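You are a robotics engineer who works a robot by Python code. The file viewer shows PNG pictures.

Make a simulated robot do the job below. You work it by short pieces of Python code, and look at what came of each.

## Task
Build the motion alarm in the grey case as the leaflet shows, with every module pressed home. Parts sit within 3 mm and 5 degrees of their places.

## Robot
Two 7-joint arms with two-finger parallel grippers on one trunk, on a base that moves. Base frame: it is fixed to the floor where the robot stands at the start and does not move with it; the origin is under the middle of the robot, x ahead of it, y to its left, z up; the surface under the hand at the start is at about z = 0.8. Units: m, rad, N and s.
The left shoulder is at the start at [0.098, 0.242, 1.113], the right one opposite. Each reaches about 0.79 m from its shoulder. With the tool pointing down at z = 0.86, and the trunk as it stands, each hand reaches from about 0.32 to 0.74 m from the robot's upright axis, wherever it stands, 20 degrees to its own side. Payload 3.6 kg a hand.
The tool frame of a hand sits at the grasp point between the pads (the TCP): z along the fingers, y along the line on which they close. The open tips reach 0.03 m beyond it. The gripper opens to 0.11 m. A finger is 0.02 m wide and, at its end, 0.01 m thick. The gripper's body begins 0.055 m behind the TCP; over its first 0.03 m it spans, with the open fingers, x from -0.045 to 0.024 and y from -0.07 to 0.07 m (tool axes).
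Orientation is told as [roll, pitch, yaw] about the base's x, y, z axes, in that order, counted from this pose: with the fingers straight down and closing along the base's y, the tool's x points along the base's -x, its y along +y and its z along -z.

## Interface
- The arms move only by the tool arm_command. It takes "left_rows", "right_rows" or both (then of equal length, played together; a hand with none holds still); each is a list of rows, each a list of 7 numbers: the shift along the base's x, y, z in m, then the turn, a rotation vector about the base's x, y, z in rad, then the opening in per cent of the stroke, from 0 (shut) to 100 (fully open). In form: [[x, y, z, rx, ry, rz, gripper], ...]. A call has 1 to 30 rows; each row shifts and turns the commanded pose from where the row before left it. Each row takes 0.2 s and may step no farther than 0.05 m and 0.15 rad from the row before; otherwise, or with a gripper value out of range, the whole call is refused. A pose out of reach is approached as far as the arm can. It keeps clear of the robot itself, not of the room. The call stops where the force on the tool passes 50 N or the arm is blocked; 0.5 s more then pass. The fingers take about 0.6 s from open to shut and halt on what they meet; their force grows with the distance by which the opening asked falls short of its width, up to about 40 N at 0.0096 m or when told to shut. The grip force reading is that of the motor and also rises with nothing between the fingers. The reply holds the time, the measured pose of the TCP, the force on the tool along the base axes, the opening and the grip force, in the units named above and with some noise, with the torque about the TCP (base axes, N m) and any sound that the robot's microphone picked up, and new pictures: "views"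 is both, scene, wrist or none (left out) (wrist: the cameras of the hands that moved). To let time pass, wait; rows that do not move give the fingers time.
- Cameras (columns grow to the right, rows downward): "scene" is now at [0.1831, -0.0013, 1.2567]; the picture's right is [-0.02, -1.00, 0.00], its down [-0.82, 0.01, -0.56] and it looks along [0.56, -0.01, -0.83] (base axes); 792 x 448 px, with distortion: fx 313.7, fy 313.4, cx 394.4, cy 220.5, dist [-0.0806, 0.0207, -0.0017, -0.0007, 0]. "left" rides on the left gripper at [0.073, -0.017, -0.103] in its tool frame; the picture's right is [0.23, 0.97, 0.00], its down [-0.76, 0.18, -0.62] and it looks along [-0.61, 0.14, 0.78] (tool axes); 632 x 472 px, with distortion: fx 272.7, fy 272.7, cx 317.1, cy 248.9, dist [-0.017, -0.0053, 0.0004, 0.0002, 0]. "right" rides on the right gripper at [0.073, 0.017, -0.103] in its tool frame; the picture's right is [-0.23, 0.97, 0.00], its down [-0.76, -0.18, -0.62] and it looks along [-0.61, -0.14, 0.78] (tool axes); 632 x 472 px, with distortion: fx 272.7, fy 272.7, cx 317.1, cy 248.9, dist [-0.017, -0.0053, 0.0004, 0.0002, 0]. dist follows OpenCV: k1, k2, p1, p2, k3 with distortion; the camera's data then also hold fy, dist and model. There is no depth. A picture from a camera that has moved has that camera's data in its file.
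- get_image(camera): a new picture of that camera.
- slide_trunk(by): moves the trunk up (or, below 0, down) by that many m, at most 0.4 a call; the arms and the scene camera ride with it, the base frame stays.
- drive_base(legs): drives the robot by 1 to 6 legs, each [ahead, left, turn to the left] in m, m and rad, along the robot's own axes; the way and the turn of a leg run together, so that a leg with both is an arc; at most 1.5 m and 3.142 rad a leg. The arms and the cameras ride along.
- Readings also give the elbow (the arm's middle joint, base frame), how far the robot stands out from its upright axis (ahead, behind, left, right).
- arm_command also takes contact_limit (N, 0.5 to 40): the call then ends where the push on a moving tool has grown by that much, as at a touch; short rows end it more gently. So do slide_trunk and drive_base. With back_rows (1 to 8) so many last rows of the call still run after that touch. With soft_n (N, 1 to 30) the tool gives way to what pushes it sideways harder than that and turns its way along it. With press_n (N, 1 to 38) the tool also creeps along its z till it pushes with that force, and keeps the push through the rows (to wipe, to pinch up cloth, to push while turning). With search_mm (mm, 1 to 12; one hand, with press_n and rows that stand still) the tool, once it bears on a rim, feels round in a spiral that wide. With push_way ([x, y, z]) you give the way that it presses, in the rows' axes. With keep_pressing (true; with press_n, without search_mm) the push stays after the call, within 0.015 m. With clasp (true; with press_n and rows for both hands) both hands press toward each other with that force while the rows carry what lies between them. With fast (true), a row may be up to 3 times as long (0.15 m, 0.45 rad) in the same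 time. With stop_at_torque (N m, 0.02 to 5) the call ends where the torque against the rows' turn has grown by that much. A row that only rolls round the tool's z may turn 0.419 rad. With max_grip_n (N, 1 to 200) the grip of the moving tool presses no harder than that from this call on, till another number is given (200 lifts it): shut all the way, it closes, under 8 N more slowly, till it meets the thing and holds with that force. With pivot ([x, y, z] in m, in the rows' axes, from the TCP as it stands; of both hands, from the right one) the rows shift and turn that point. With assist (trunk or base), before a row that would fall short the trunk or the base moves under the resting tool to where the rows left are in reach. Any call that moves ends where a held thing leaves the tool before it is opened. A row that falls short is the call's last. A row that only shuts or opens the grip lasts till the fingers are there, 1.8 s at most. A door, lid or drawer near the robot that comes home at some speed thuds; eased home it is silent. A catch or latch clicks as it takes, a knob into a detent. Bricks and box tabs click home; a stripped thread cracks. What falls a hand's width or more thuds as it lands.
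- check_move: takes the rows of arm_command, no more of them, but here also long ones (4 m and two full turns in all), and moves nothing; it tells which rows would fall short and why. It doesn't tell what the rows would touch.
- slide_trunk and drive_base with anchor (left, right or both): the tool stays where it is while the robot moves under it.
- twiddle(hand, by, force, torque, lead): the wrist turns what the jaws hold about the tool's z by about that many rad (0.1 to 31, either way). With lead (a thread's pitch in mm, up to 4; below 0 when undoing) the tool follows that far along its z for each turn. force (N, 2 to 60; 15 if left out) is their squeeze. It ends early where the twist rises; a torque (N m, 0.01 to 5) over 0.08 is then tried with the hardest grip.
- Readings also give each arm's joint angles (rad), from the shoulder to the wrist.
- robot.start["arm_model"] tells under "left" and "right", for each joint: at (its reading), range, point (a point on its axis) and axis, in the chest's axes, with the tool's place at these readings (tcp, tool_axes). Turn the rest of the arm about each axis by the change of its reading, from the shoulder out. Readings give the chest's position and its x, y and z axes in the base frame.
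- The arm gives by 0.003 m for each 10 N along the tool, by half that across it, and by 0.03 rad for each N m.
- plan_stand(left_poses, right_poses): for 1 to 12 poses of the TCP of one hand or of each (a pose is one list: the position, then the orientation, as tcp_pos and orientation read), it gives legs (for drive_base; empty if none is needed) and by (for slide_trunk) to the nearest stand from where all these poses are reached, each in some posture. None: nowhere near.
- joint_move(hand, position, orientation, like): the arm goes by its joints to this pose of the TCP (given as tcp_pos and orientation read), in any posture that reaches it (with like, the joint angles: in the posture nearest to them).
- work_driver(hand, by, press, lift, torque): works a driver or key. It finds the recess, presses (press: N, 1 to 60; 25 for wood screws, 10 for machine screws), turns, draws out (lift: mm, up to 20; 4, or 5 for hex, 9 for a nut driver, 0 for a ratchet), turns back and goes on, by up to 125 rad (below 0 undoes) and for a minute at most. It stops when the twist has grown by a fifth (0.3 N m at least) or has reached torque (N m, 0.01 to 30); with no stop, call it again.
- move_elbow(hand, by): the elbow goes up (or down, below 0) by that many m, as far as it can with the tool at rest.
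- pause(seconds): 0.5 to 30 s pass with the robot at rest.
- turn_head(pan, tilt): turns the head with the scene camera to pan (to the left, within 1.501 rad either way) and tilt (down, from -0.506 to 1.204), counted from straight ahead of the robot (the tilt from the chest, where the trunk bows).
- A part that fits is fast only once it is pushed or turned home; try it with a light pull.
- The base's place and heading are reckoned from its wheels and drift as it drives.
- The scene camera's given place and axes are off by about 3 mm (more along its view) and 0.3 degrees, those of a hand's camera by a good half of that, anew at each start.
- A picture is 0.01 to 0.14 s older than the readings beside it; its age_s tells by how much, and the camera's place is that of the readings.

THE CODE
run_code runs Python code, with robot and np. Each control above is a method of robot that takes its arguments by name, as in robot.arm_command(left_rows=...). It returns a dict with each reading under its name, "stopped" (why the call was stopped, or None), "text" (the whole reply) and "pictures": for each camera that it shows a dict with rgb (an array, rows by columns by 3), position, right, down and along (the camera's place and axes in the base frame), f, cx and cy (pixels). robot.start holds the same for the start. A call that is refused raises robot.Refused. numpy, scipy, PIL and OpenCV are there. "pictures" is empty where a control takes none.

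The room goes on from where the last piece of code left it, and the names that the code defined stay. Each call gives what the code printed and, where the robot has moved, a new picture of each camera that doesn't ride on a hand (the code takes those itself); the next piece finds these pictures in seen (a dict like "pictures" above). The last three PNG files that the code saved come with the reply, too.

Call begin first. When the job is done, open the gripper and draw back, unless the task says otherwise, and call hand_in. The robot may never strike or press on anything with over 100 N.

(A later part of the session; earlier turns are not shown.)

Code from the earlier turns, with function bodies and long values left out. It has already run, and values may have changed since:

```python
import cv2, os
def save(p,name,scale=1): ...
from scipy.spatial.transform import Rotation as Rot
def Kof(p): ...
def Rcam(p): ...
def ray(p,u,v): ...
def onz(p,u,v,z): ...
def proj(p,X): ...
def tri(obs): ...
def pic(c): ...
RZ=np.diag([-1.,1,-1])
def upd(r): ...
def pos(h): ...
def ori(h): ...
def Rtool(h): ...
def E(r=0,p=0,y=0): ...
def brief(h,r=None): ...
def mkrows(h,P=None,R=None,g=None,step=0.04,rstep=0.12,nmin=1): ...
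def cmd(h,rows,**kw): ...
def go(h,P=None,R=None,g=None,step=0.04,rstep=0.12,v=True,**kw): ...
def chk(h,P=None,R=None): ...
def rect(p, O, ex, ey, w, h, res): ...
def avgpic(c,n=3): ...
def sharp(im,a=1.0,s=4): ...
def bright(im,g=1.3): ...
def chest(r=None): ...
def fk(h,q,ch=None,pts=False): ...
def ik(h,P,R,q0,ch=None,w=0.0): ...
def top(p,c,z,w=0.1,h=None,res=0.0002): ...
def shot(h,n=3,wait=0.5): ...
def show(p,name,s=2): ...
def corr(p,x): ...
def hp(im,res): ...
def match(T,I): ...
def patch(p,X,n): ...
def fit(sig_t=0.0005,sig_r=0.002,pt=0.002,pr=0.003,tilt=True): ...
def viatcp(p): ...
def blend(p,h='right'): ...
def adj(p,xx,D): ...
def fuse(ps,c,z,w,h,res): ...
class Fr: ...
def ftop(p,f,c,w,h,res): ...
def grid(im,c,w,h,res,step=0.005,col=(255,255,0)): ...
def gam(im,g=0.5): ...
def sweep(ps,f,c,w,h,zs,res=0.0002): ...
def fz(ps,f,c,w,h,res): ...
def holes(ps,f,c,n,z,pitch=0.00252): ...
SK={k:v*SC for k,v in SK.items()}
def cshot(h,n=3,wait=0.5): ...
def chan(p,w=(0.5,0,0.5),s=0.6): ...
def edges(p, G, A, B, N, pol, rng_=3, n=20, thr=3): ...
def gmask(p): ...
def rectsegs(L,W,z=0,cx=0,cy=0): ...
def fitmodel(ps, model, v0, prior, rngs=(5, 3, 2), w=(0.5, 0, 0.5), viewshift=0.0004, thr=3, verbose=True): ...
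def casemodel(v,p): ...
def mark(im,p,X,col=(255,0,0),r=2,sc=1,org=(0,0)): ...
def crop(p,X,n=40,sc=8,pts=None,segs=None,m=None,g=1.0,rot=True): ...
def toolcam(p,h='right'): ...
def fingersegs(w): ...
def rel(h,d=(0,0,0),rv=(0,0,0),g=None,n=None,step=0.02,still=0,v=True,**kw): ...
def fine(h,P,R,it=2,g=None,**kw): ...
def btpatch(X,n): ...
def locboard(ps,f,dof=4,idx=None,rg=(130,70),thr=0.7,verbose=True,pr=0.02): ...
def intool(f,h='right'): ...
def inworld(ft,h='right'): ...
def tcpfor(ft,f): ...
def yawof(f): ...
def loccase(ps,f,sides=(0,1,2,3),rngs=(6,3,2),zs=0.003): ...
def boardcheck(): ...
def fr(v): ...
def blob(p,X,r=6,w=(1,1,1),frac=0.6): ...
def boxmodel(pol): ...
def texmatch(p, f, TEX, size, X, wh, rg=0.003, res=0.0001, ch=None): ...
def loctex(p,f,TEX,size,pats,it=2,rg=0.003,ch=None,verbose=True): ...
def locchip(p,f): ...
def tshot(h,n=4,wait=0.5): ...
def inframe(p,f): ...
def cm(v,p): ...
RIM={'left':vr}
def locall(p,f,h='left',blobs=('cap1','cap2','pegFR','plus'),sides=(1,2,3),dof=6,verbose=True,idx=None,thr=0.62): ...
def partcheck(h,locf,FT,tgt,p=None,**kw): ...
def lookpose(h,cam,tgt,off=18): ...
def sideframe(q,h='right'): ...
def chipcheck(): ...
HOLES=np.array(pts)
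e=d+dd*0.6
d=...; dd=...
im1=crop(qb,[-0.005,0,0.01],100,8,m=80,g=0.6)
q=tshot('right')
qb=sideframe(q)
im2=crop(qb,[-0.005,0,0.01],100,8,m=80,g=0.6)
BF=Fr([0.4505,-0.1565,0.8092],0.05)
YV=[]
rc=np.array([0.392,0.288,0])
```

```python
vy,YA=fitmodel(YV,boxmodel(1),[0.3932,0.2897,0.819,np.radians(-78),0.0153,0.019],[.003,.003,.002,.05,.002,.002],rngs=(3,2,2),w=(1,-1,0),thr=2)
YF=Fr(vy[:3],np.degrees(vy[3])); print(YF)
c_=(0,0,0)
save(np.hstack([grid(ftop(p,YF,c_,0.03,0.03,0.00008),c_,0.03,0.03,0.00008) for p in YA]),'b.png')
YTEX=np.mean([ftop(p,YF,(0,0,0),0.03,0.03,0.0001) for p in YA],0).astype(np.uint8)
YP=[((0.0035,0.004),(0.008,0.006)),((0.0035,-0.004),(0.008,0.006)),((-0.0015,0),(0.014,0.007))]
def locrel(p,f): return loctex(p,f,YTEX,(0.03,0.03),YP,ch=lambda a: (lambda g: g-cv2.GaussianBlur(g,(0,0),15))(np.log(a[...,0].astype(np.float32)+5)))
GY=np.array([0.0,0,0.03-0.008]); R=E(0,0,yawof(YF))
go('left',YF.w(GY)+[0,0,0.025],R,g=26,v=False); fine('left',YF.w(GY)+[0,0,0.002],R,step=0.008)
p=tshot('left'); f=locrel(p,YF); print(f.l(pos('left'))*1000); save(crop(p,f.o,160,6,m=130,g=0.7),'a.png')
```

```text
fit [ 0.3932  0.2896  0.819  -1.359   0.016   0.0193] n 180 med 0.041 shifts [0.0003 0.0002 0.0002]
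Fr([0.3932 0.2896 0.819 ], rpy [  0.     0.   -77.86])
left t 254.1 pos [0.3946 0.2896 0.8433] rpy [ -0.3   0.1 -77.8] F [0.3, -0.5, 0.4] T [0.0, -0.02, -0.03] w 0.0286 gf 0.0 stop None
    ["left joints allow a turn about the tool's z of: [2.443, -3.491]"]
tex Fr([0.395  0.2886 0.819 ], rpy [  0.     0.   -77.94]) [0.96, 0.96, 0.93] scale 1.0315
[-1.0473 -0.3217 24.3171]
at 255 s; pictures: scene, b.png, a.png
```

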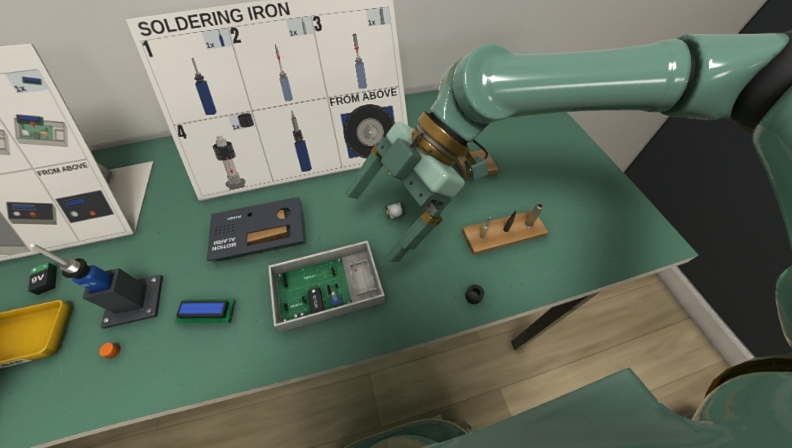

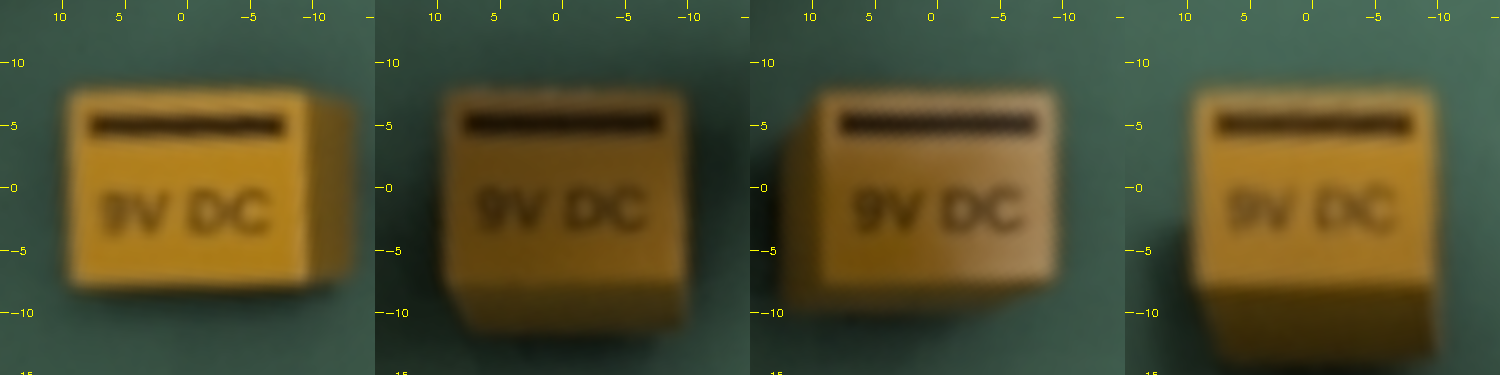

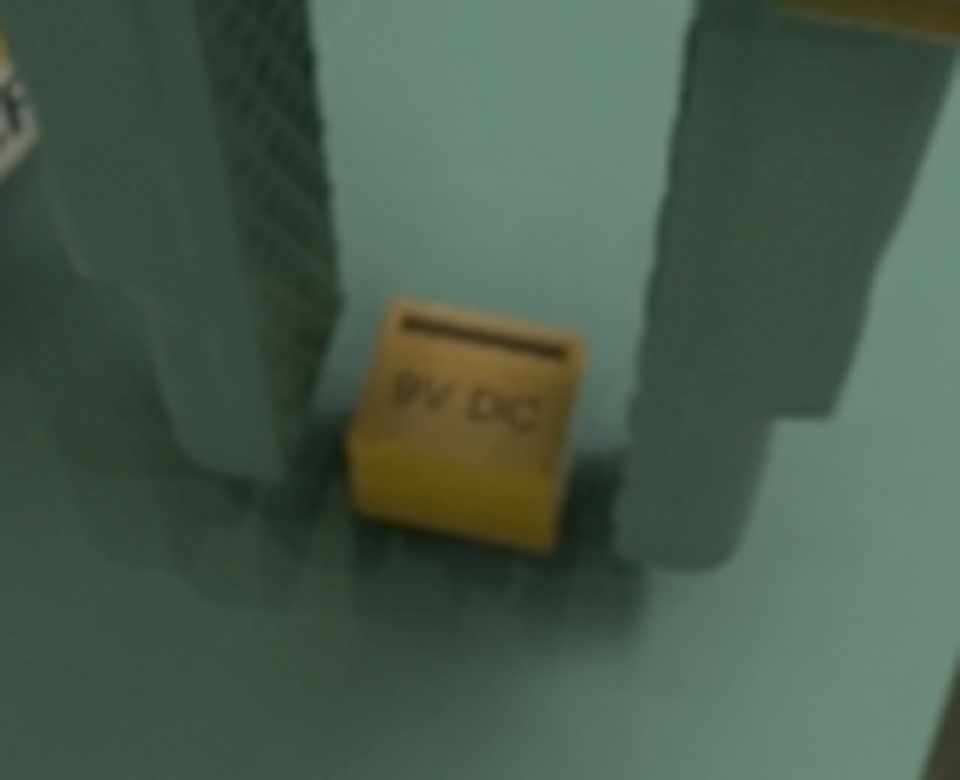

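```python
rel('left',YF.R@np.array([0.0005,0.0003,-0.0018]),n=2,still=2)
z1=pos('left')[2]
rel('left',g=0,still=2,max_grip_n=20)
p=tshot('left'); f=locrel(p,YF); print(f.l(pos('left'))*1000); YT=intool(f,'left')
rel('left',(0,0,0.03),n=3,v=False)
go('left',(0.39,0.27,1.0),None,v=False)
go('left',(0.40,-0.10,1.0),E(),v=False)
RELAY=np.array([-0.0081,-0.02885,0.0038])
P,R=tcpfor(YT,Fr(BF.w(RELAY+[0,0,0.019+0.006]),0.05))
go('left',P+[0,0,0.05],R,v=False); print(P,pos('right'))
```

```text
left t 255.5 pos [0.3923 0.2894 0.8419] rpy [ -0.5   0.2 -77.9] F [-0.1, 0.7, 0.4] T [0.02, 0.02, 0.0] w 0.0286 gf 0.0 stop None
    ["left joints allow a turn about the tool's z of: [2.443, -3.491]"]
left t 256.9 pos [0.3922 0.2898 0.8422] rpy [ -0.5   0.2 -77.9] F [-0.4, -0.1, 1.6] T [0.01, 0.03, 0.04] w 0.018 gf 18.0 stop None
    ["left joints allow a turn about the tool's z of: [2.443, -3.491]"]
tex Fr([0.3921 0.2893 0.819 ], rpy [  0.     0.   -77.15]) [0.95, 0.94, 0.92] scale 0.9905
[-0.5033  0.1932 23.2171]
[ 0.4419 -0.1852  0.8612] [ 0.4843 -0.2757  0.9191]
at 265 s; pictures: scene
```

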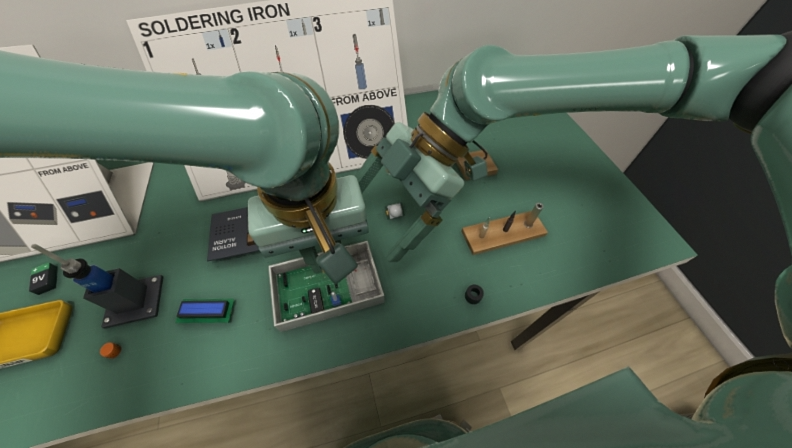

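```python
rel('right',(0,-0.025,0.003),n=2,v=False)
fine('left',P+[0,0,0.004],R,step=0.015)
def relcheck():
    p,f,b,d=partcheck('left',locrel,YT,RELAY+[0,0,0.019],blobs=('pegFR','plus'))
    q=tshot('right',wait=0); qb=sideframe(q); return p,f,b,d,qb
p,f,b,d,qb=relcheck()
def boxsegs(f,L,W,H,z0=0):
    S=[(f.w(a),f.w(b)) for z in (z0,z0-H) for a,b,n in rectsegs(L,W,z)]
    return S+[(f.w(a),f.w(a-[0,0,H])) for a,b,n in rectsegs(L,W,z0)]
def relto(f,b): return Fr(b.l(f.o),R=b.R.T@f.R)
pins=[SK[k]+[(i-(n-1)/2)*0.00254,0,0]-RELAY+[0,0,-0.019] for k,n in [('relL',5),('relR',2)] for i in range(n)]
fb=relto(f,b)
save(np.hstack([crop(qb,RELAY+[0,0,0.01],60,12,m=70,g=0.6,pts=np.vstack([HOLES,fb.w(pins)]),segs=boxsegs(fb,0.0155,0.019,0.015)),crop(qb,RELAY+[0,0,0.01],60,12,m=70,g=0.6)]),'a.png')
save(crop(p,f.o,260,5,m=190,g=0.7,pts=b.w(HOLES)),'b.png')
```

```text
left t 268.5 pos [ 0.4435 -0.1862  0.8639] rpy [-0.7  0.1 -0.9] F [0.0, -0.3, -0.6] T [0.0, -0.01, 0.0] w 0.018 gf 17.3 stop None
    ["left joints allow a turn about the tool's z of: [5.76, -1.745]"]
tex Fr([ 0.4442 -0.1864  0.8407], rpy [-0.23 -0.11 -0.23]) [0.91, 0.93, 0.91] scale 0.9913
board Fr([ 0.4509 -0.1548  0.8081], rpy [-0.2   0.26 -0.01]) {2: 1.2, 4: 1.4, 7: 1.1, 8: 1.0, 9: 1.2, 13: 1.0, 14: 1.2, 15: 1.0, 17: 1.2, 'pegFR': 5.9, 'plus': 0.3} edges [20, 20, 20] 0.05
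part minus target mm [ 1.2894 -2.855   9.6066] rpy [-0.03 -0.37 -0.22]
board Fr([ 0.4512 -0.1577  0.8093], rpy [ 0.14  0.04 -0.01]) {} edges [18, 20, 20, 12] 0.02
at 269 s; pictures: scene, a.png, b.png
```

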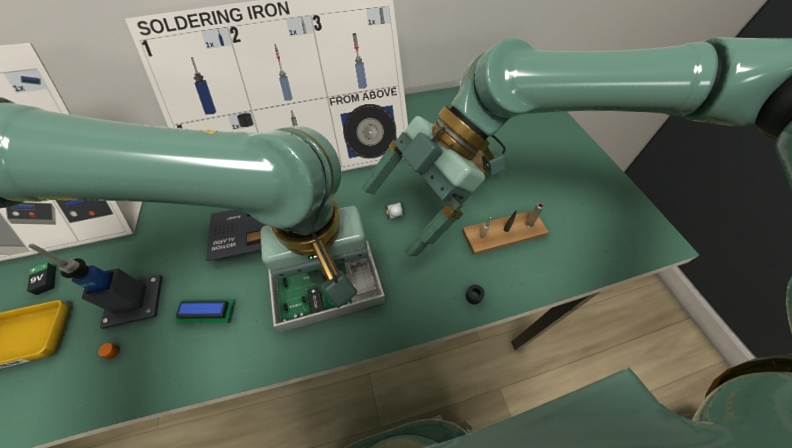

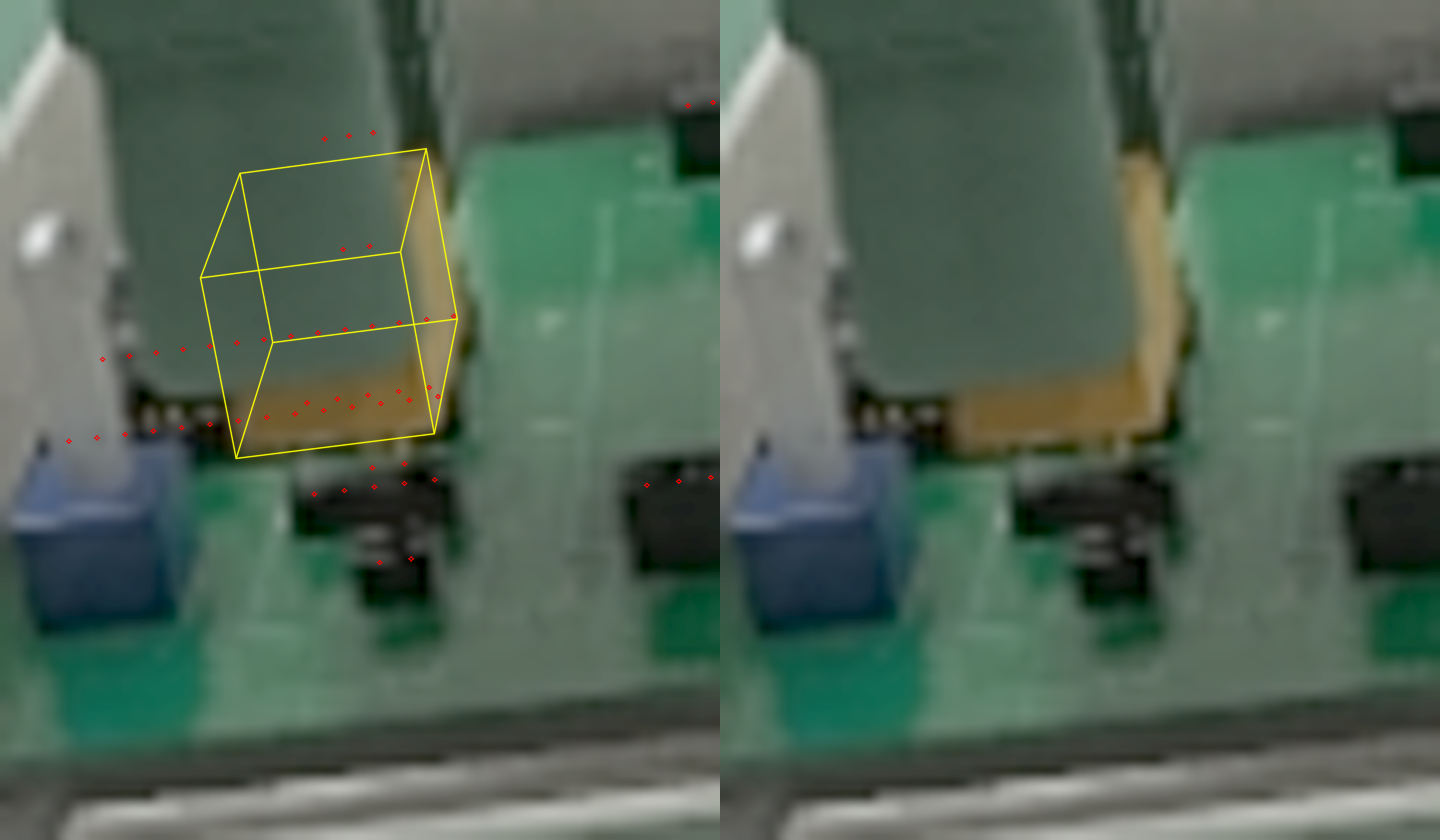

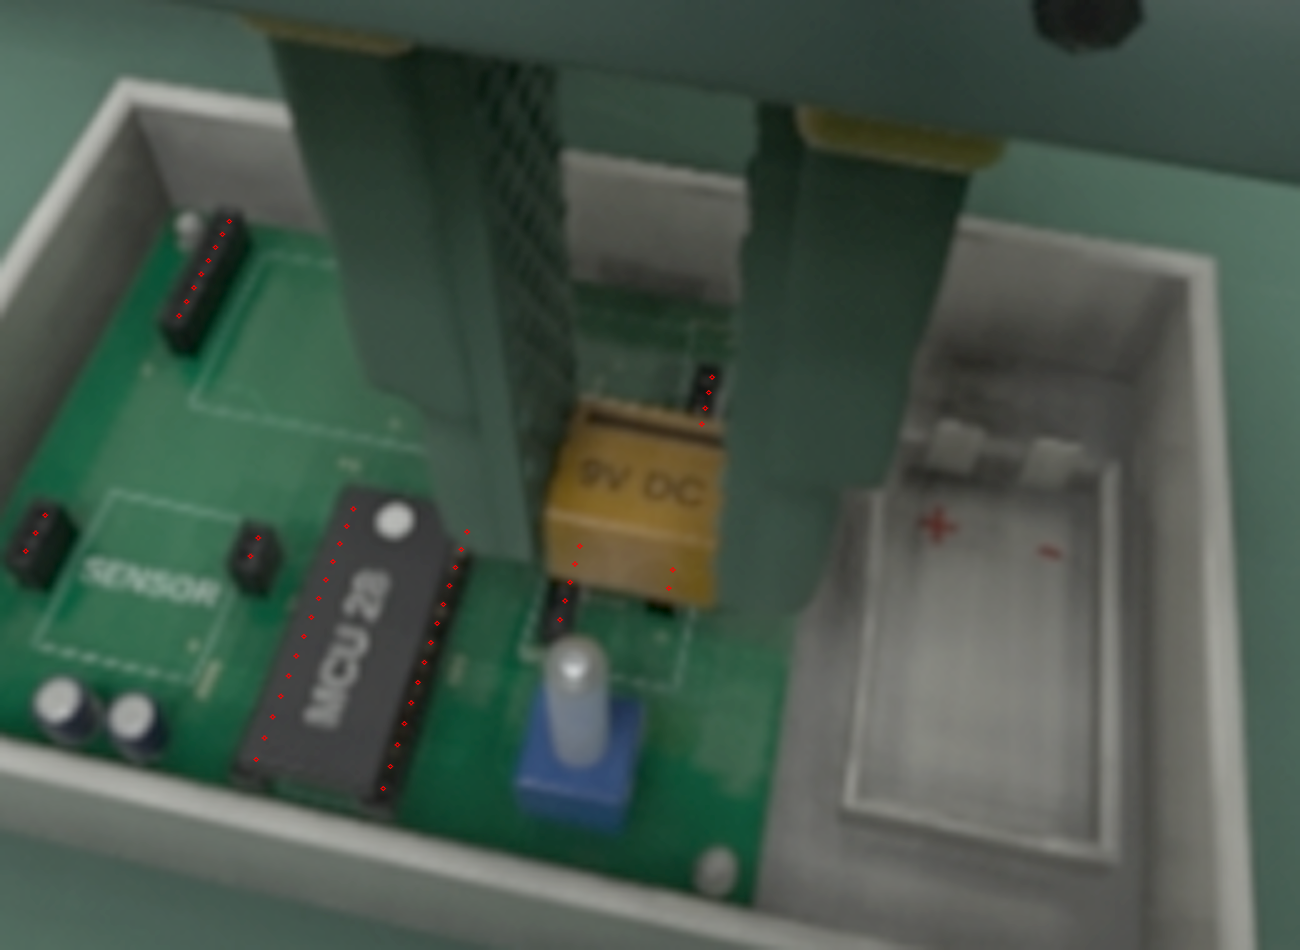

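```python
def updrim(p,b,sides=(0,1,2,3)):
    pb=inframe(p,b); v0=RIM['left']
    def cm(v,p):
        g=Fr(v[:3],np.degrees(v[3])); return [(g.w(a),g.w(b),g.R@n,1) if i in sides else None for i,(a,b,n) in enumerate(rectsegs(v0[4],v0[5]))]
    v,_=fitmodel([pb],cm,v0[:4],[.01,.01,.0001,.05],thr=8,viewshift=1e-6); RIM['left']=RIM['right']=np.r_[v,v0[4:]]
def relcheck(p=None):
    p=p or tshot('left'); f=locrel(p,inworld(YT,'left')); b=locboard([p],BF,dof=6,thr=0.62,pr=0.003,idx=[2,4,7,8,9,13,14,15,17,1,3]); d=b.l(f.o)-RELAY-[0,0,0.019]
    print('part minus target',d*1000,Rot.from_matrix(b.R.T@f.R).as_euler('xyz',degrees=True)); updrim(p,b)
    q=tshot('right',wait=0); qb=sideframe(q); fb=relto(f,b)
    save(np.hstack([crop(qb,RELAY+[0,0,0.01],60,12,m=70,g=0.6,pts=np.vstack([HOLES[28:35],fb.w(pins[5:])]),segs=boxsegs(fb,0.0155,0.019,0.0145)),crop(qb,RELAY+[0,0,0.01],60,12,m=70,g=0.6)]),'a.png')
    save(crop(p,f.o,260,5,m=190,g=0.7,pts=b.w(HOLES)),'b.png')
    return p,f,b,d,qb
p,f,b,d,qb=relcheck(p)
```

```text
tex Fr([ 0.4442 -0.1864  0.8407], rpy [-0.23 -0.11 -0.23]) [0.91, 0.93, 0.91] scale 0.9913
board Fr([ 0.4508 -0.154   0.8079], rpy [ 0.1  -0.05  0.03]) [[2, 4, 7, 8, 9, 13, 14, 15, 17]] med 0.087
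part minus target [ 1.5166 -3.4764 10.0534] [-0.3286 -0.062  -0.2652]
fit [-0.     -0.0205  0.0208  0.0011] n 71 med 0.04 shifts [0. 0. 0.]
board Fr([ 0.4508 -0.1567  0.8092], rpy [0.14 0.04 0.01]) {} edges [18, 20, 20, 12] 0.03
at 269 s; pictures: a.png, b.png
```

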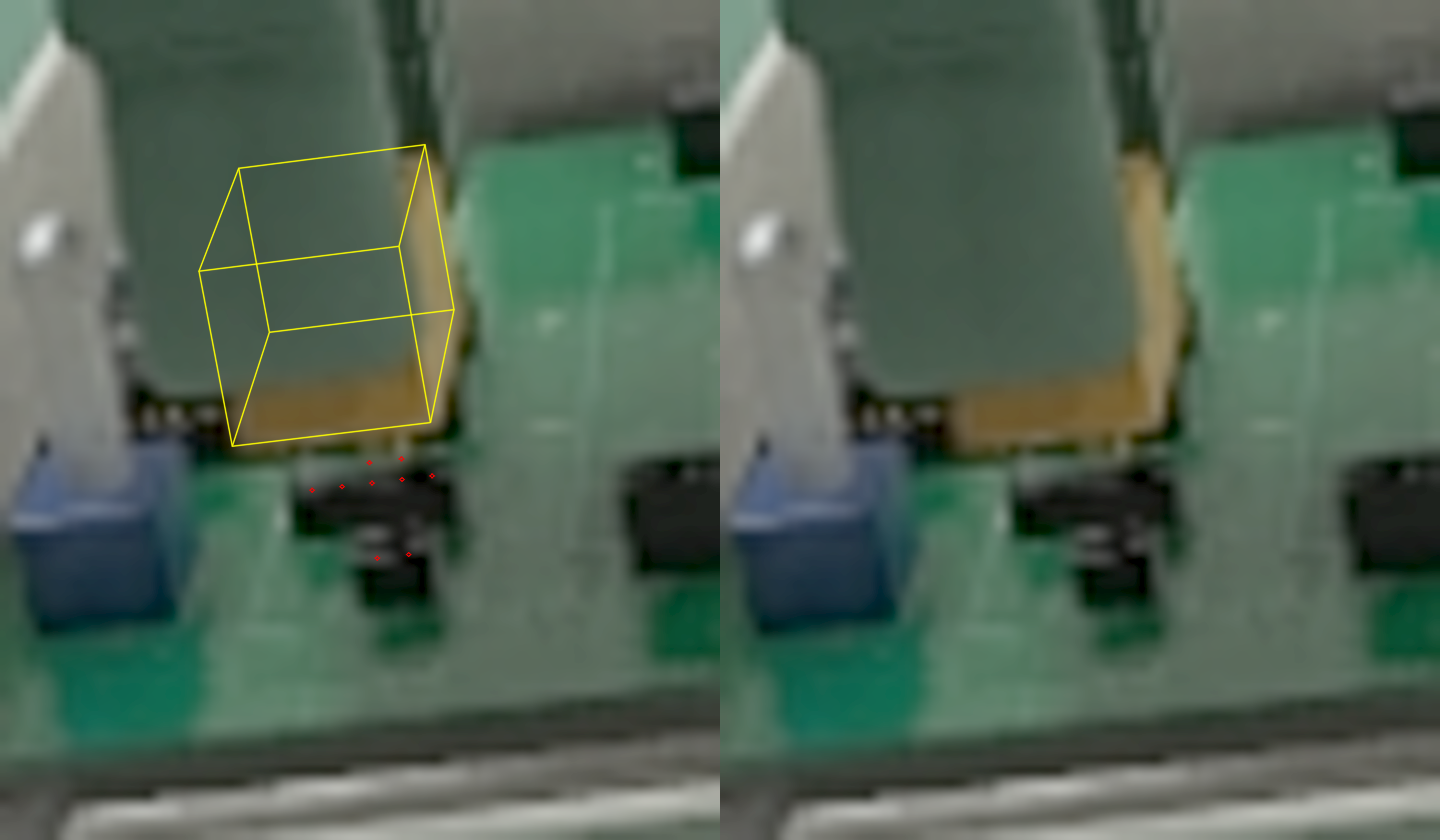

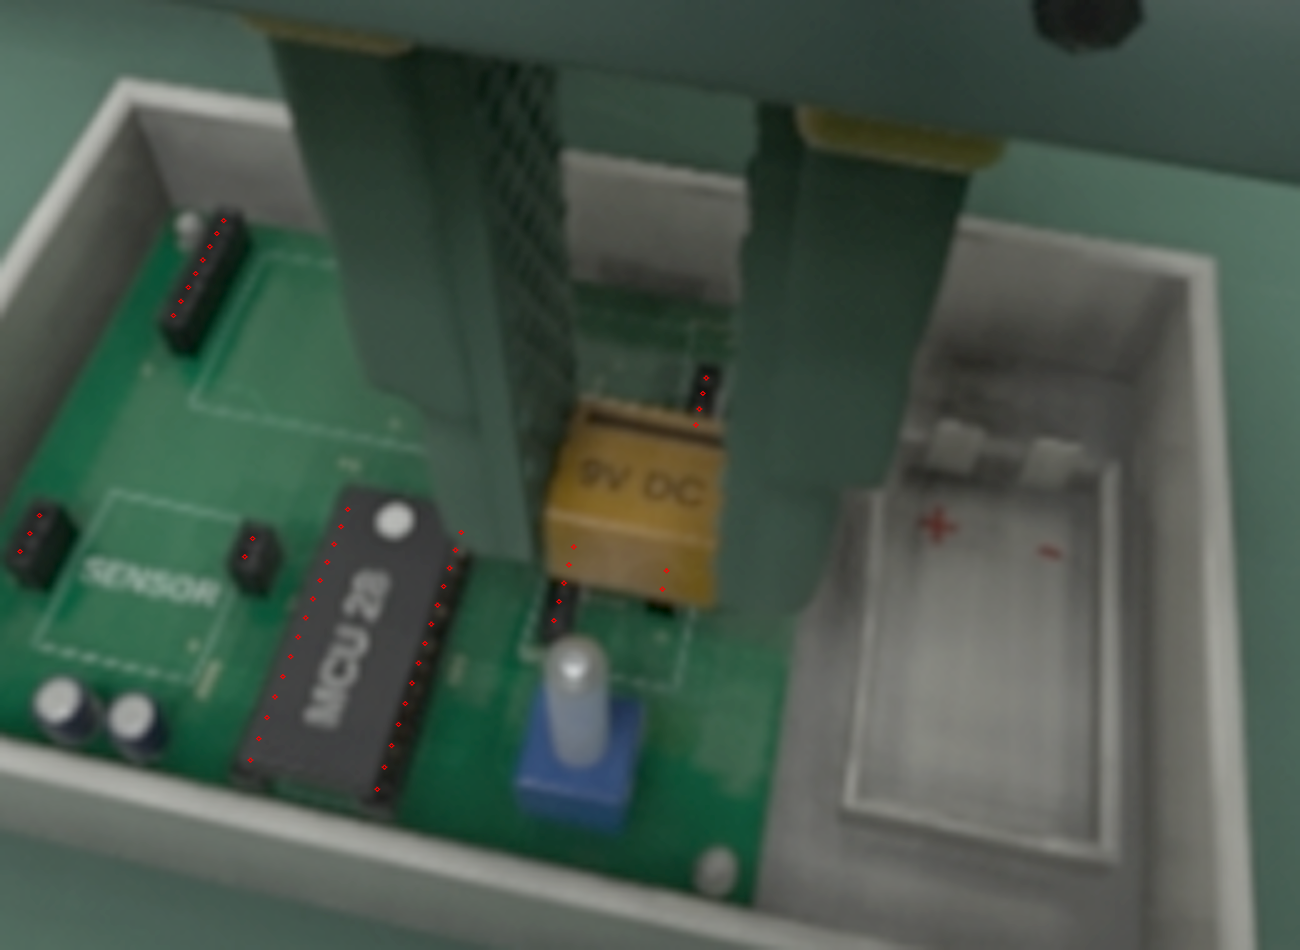

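```python
rel('left',(-0.0017,0.0035,-0.007),rv=(0.003,0,0.004),n=4,still=2,contact_limit=3)
p,f,b,d,qb=relcheck()
```

```text
left t 270.4 pos [ 0.4408 -0.1817  0.8572] rpy [-0.7  0.1 -0.9] F [0.7, 0.6, -0.2] T [-0.01, -0.01, -0.01] w 0.018 gf 17.6 stop None
    ["left joints allow a turn about the tool's z of: [5.76, -1.745]"]
tex Fr([ 0.4416 -0.1821  0.8341], rpy [-0.23 -0.11 -0.49]) [0.92, 0.93, 0.92] scale 0.998
board Fr([ 0.4489 -0.1536  0.8092], rpy [ 0.01 -0.   -0.01]) [[2, 7, 9, 13, 14, 15, 17]] med 0.031
part minus target [0.8367 0.3992 2.0436] [-0.2386 -0.1104 -0.4817]
fit [ 0.0002 -0.0201  0.0203  0.0012] n 70 med 0.087 shifts [0. 0. 0.]
board Fr([ 0.4506 -0.157   0.8096], rpy [0.14 0.03 0.01]) {} edges [18, 20, 20, 12] 0.03
at 271 s; pictures: scene, a.png, b.png
```

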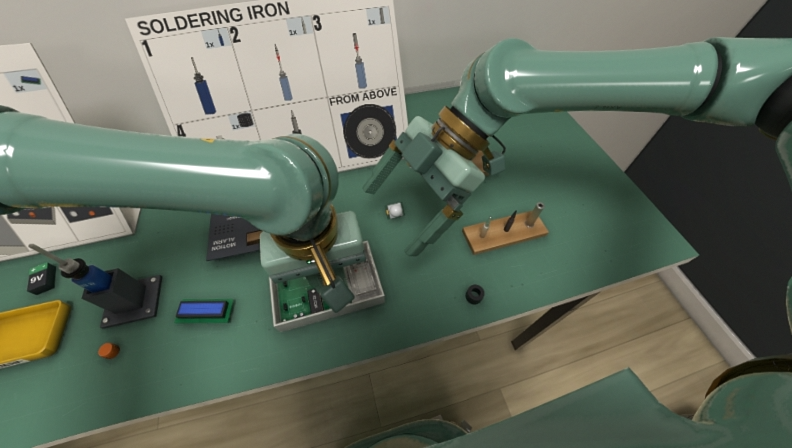

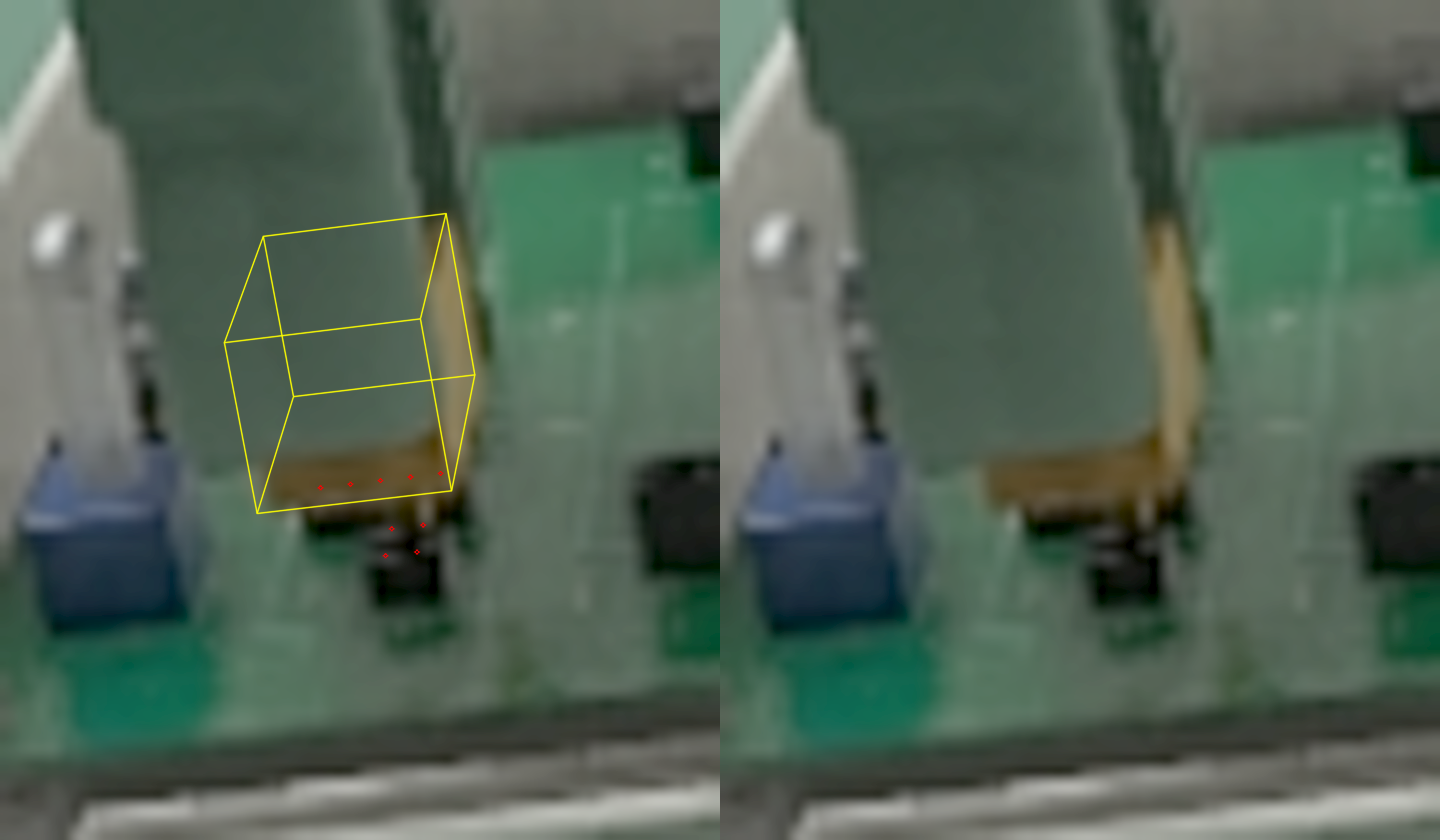

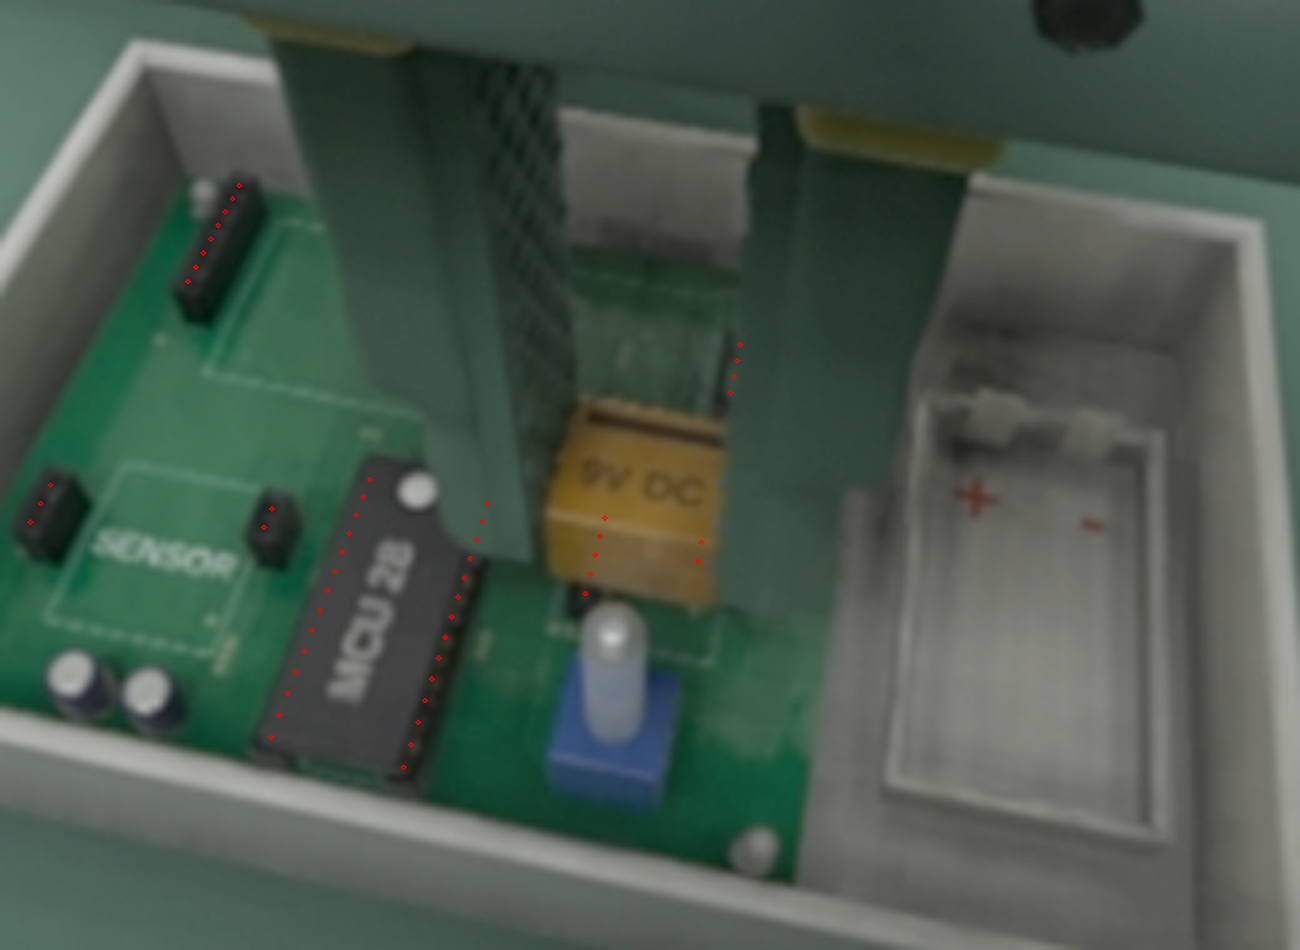

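```python
rel('left',(-0.0008,-0.0002,-0.0008),rv=(0,0,0.005),n=1,still=2)
p,f,b,d,qb=relcheck()
e=d+[0.0002,0.0001,0]
if np.hypot(e[0],e[1])<0.0008:
    rel('left',(-e[0]/2,-e[1]/2,-0.008),n=16,contact_limit=6)
    p,f,b,d,qb=relcheck(); brief('left')
```

```text
left t 271.8 pos [ 0.4388 -0.1846  0.8567] rpy [-0.1  0.4 -0.5] F [0.2, -0.6, 0.1] T [0.01, -0.02, 0.0] w 0.018 gf 17.9 stop None
    ["left joints allow a turn about the tool's z of: [5.76, -1.745]"]
tex Fr([ 0.4394 -0.184   0.8336], rpy [0.3 0.2 4.2]) [0.9, 0.91, 0.9] scale 0.8667
board Fr([ 0.4495 -0.1545  0.808 ], rpy [ 0.1  -0.02 -0.1 ]) [[2, 7, 9, 13, 14, 15, 17]] med 0.07
part minus target [-1.9342 -0.6405  2.8351] [0.2058 0.2292 4.3002]
fit [-0.     -0.0205  0.0208  0.0022] n 70 med 0.084 shifts [0. 0. 0.]
board Fr([ 0.4508 -0.1566  0.8092], rpy [ 0.17  0.06 -0.03]) {} edges [19, 20, 18, 13] 0.03
at 272 s; pictures: scene, a.png, b.png
```

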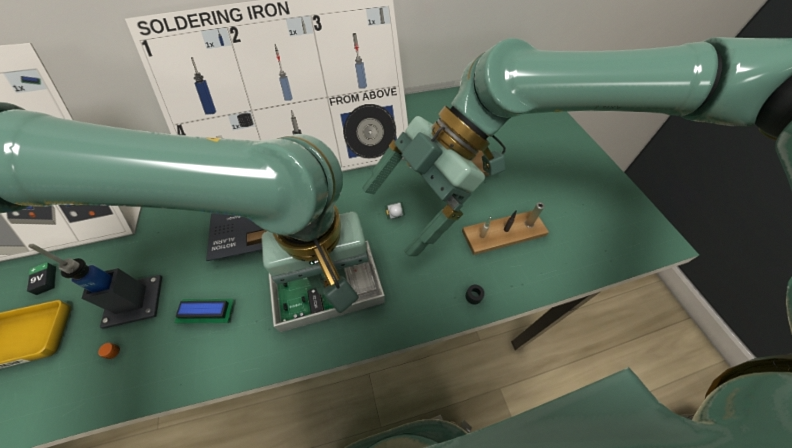

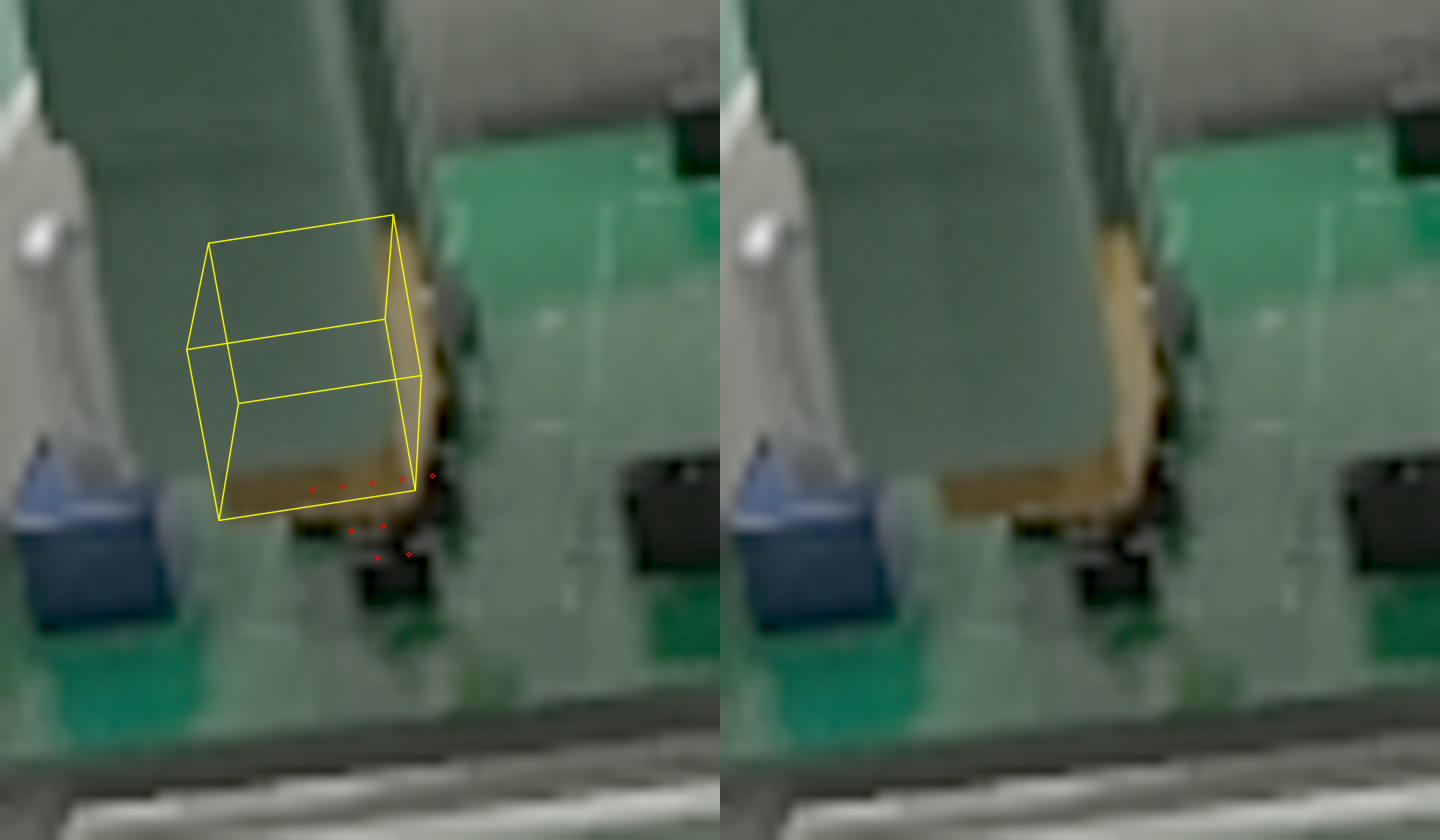

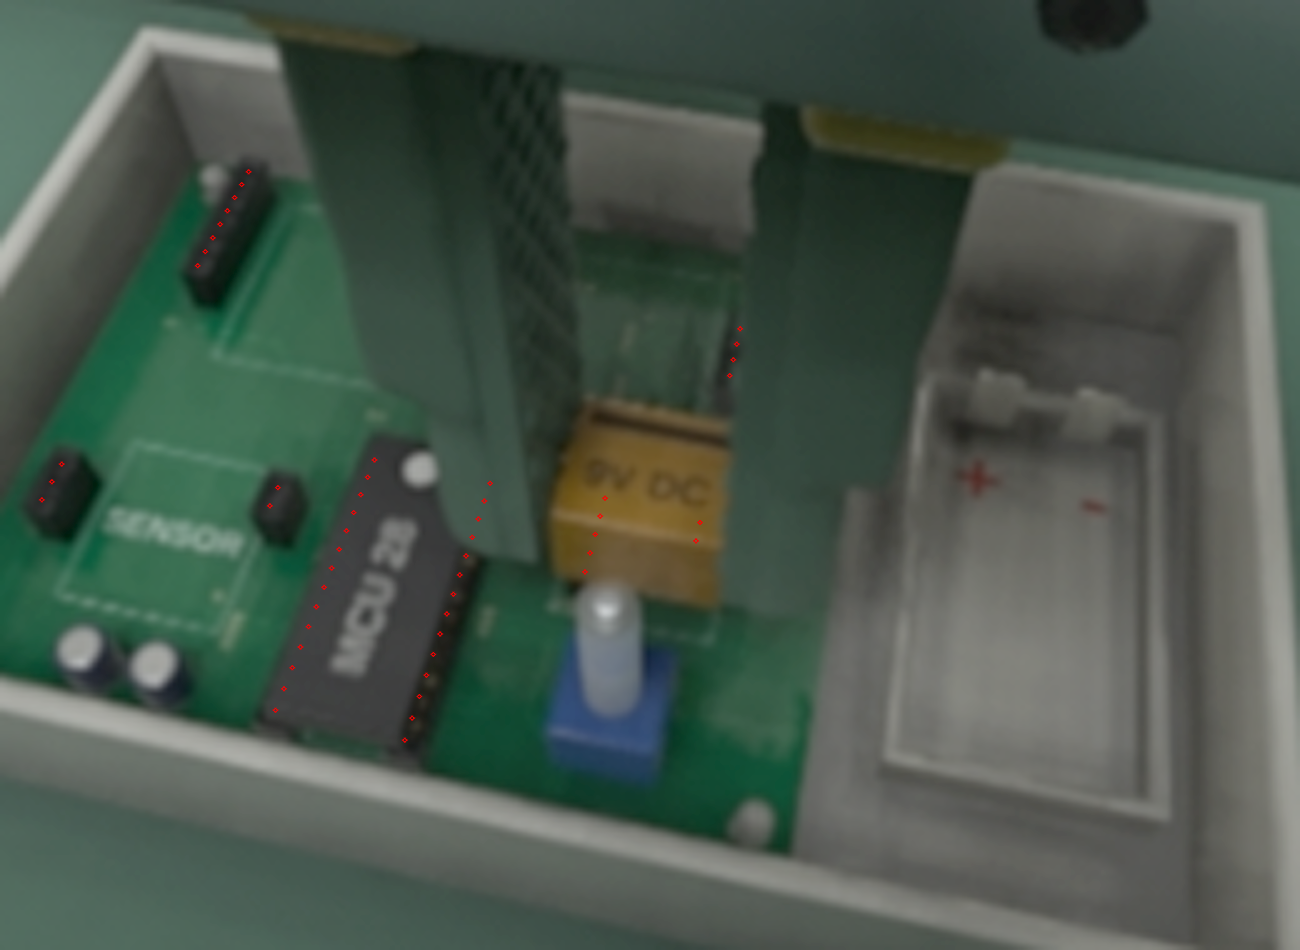

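```python
def servo(h,meas,gap,tol=0.0004,maxit=8,hist=None):
    # meas() -> offset vector (part minus target) in world axes
    cum=np.zeros(3); est=list(hist or [])
    for i in range(maxit):
        d=meas(); est.append(d-cum); print('  servo',i,(d*1000).round(2))
        if np.hypot(d[0],d[1])<tol and d[2]<gap+0.0012: return d
        m=np.mean(est,0)*0.7+0.3*est[-1]; step=np.array([0,0,gap])-(m+cum); cum=cum+step
        rel(h,step,n=max(1,int(np.ceil(np.linalg.norm(step)/0.004))),still=1,v=False)
    return None
YT=Fr([0,0,0]); 
pY=p
f0=inworld(Fr(np.array([-0.0005,0.0,0.0232]),R=RZ),'left')
YP=[((0.0035,0.004),(0.008,0.006)),((-0.0015,0.001),(0.012,0.007))]
f1=loctex(p,Fr(f0.o,R=f0.R@E(0,0,0.45).as_matrix()),YTEX,(0.03,0.03),[((0.002,0.001),(0.012,0.010))],ch=lambda a: (lambda g: g-cv2.GaussianBlur(g,(0,0),15))(np.log(a[...,0].astype(np.float32)+5)))
YT=intool(f1,'left'); print(YT.o)
def measrel():
    global p,b
    p=tshot('left',n=3); b=locboard([p],BF,dof=6,thr=0.62,pr=0.002,idx=[2,4,7,8,9,13,14,15,17,1,3],verbose=False)
    return b.l(inworld(YT,'left').o)-RELAY-[0,0,0.019]+[0.0002,0,-0.0004]
d=servo('left',measrel,0.0015,hist=[np.array([0.0,0.0,0.0012]),np.array([-0.001,-0.0002,0.002])])
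print(d)
```

```text
tex Fr([ 0.4393 -0.1846  0.8336], rpy [-0.23  0.4  -0.07]) [0.98] scale None
[-0.0007 -0.      0.0232]
  servo 0 [-1.71 -1.09  2.2 ]
  servo 1 [-0.23 -0.18  1.71]
[-0.0002 -0.0002  0.0017]
at 274 s; pictures: scene
```

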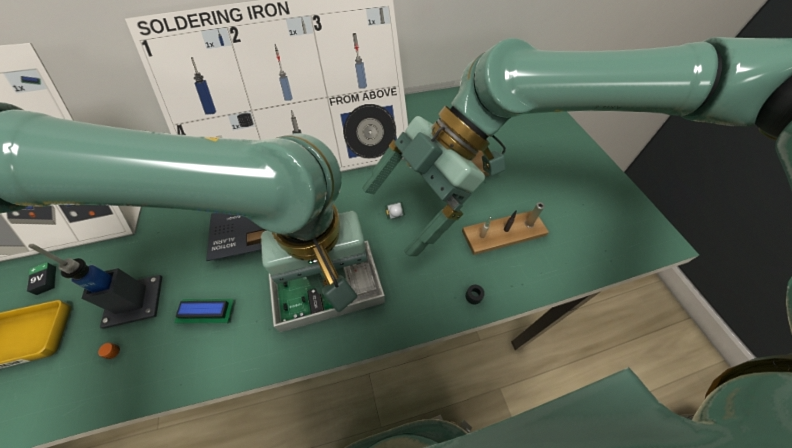

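```python
rel('left',n=8,press_n=6)
print(measrel()*1000)
q=tshot('right',wait=0); qb=sideframe(q); save(crop(qb,RELAY+[0,0,0.01],80,12,m=70,g=0.6),'a.png')
```

```text
left t 275.8 pos [ 0.4404 -0.1831  0.8528] rpy [-0.3  0.2 -0.5] F [0.0, -0.6, 6.5] T [0.15, -0.01, 0.06] w 0.018 gf 18.7 stop None
    ["left joints allow a turn about the tool's z of: [5.76, -1.745]", 'heard: snap']
[-0.1187 -0.0198 -3.2724]
board Fr([ 0.4508 -0.1568  0.8091], rpy [ 0.14  0.03 -0.1 ]) {} edges [18, 20, 20, 12] 0.03
at 276 s; pictures: scene, a.png
```

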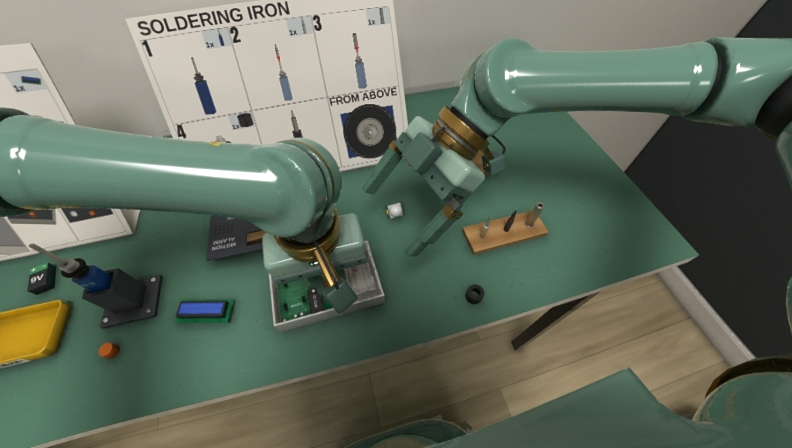

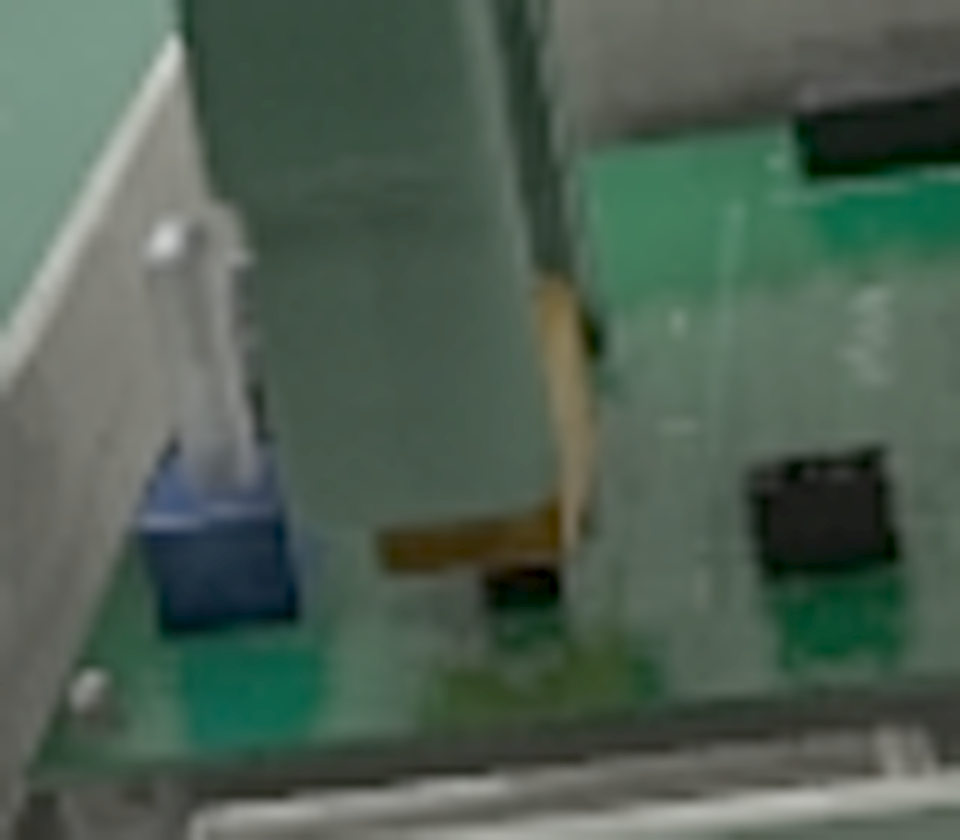

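```python
rel('left',n=6,press_n=15); print(measrel()*1000)
rel('left',g=21,still=2)
rel('left',(0,0,0.02),n=4,v=False)
rel('left',g=0,still=2,max_grip_n=10)
rel('left',n=10,press_n=18)
rel('left',(0,0,0.05),n=6)
go('left',BF.w([0.0,-0.01,0.10]),E(),g=100,v=False)
p=tshot('left'); BF=locboard([p],BF,dof=4,thr=0.62,idx=[1,2,3,4,5,7,8,9,10,11,12,13,14,15,16,17]); updrim(p,BF)
save(crop(p,BF.o+[0,-0.02,0],260,5,m=190,g=0.7),'b.png')
```

```text
left t 277.7 pos [ 0.4403 -0.1831  0.8527] rpy [-0.4  0.3 -0.5] F [0.6, 1.0, 13.6] T [0.09, -0.01, 0.01] w 0.018 gf 17.4 stop None
    ["left joints allow a turn about the tool's z of: [5.76, -1.571]"]
[-0.2192 -0.2215 -3.1262]
left t 279.8 pos [ 0.4408 -0.1829  0.8526] rpy [-0.4  0.4 -0.5] F [-0.9, 0.2, 0.0] T [-0.03, -0.02, 0.02] w 0.0231 gf 0.1 stop None
    ["left joints allow a turn about the tool's z of: [5.76, -1.745]"]
left t 282.9 pos [ 0.4412 -0.1833  0.8658] rpy [-0.4  0.5 -0.5] F [-0.1, 0.8, 0.1] T [0.01, -0.02, -0.01] w 0.0001 gf 5.4 stop None
    ["left joints allow a turn about the tool's z of: [5.76, -1.745]"]
left t 285.1 pos [ 0.4409 -0.1831  0.8571] rpy [-0.3  0.1 -0.6] F [-0.4, 1.5, 19.8] T [0.12, -0.07, 0.02] w 0.0001 gf 5.4 stop None
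    ["left joints allow a turn about the tool's z of: [5.76, -1.745]"]
left t 286.8 pos [ 0.44   -0.1822  0.9006] rpy [-0.3  0.1 -0.6] F [1.5, -0.5, -1.0] T [0.02, 0.0, 0.02] w 0.0001 gf 5.4 stop None
    ["left joints allow a turn about the tool's z of: [5.76, -1.745]"]
board Fr([ 0.4505 -0.1545  0.8086], rpy [ 0.    0.   -0.03]) [[1, 2, 3, 4, 7, 8, 9, 10, 11, 12, 13, 14, 15, 17]] med 0.088
fit [-0.0003 -0.0201  0.0206  0.0014] n 74 med 0.052 shifts [0. 0. 0.]
at 288 s; pictures: scene, b.png
```

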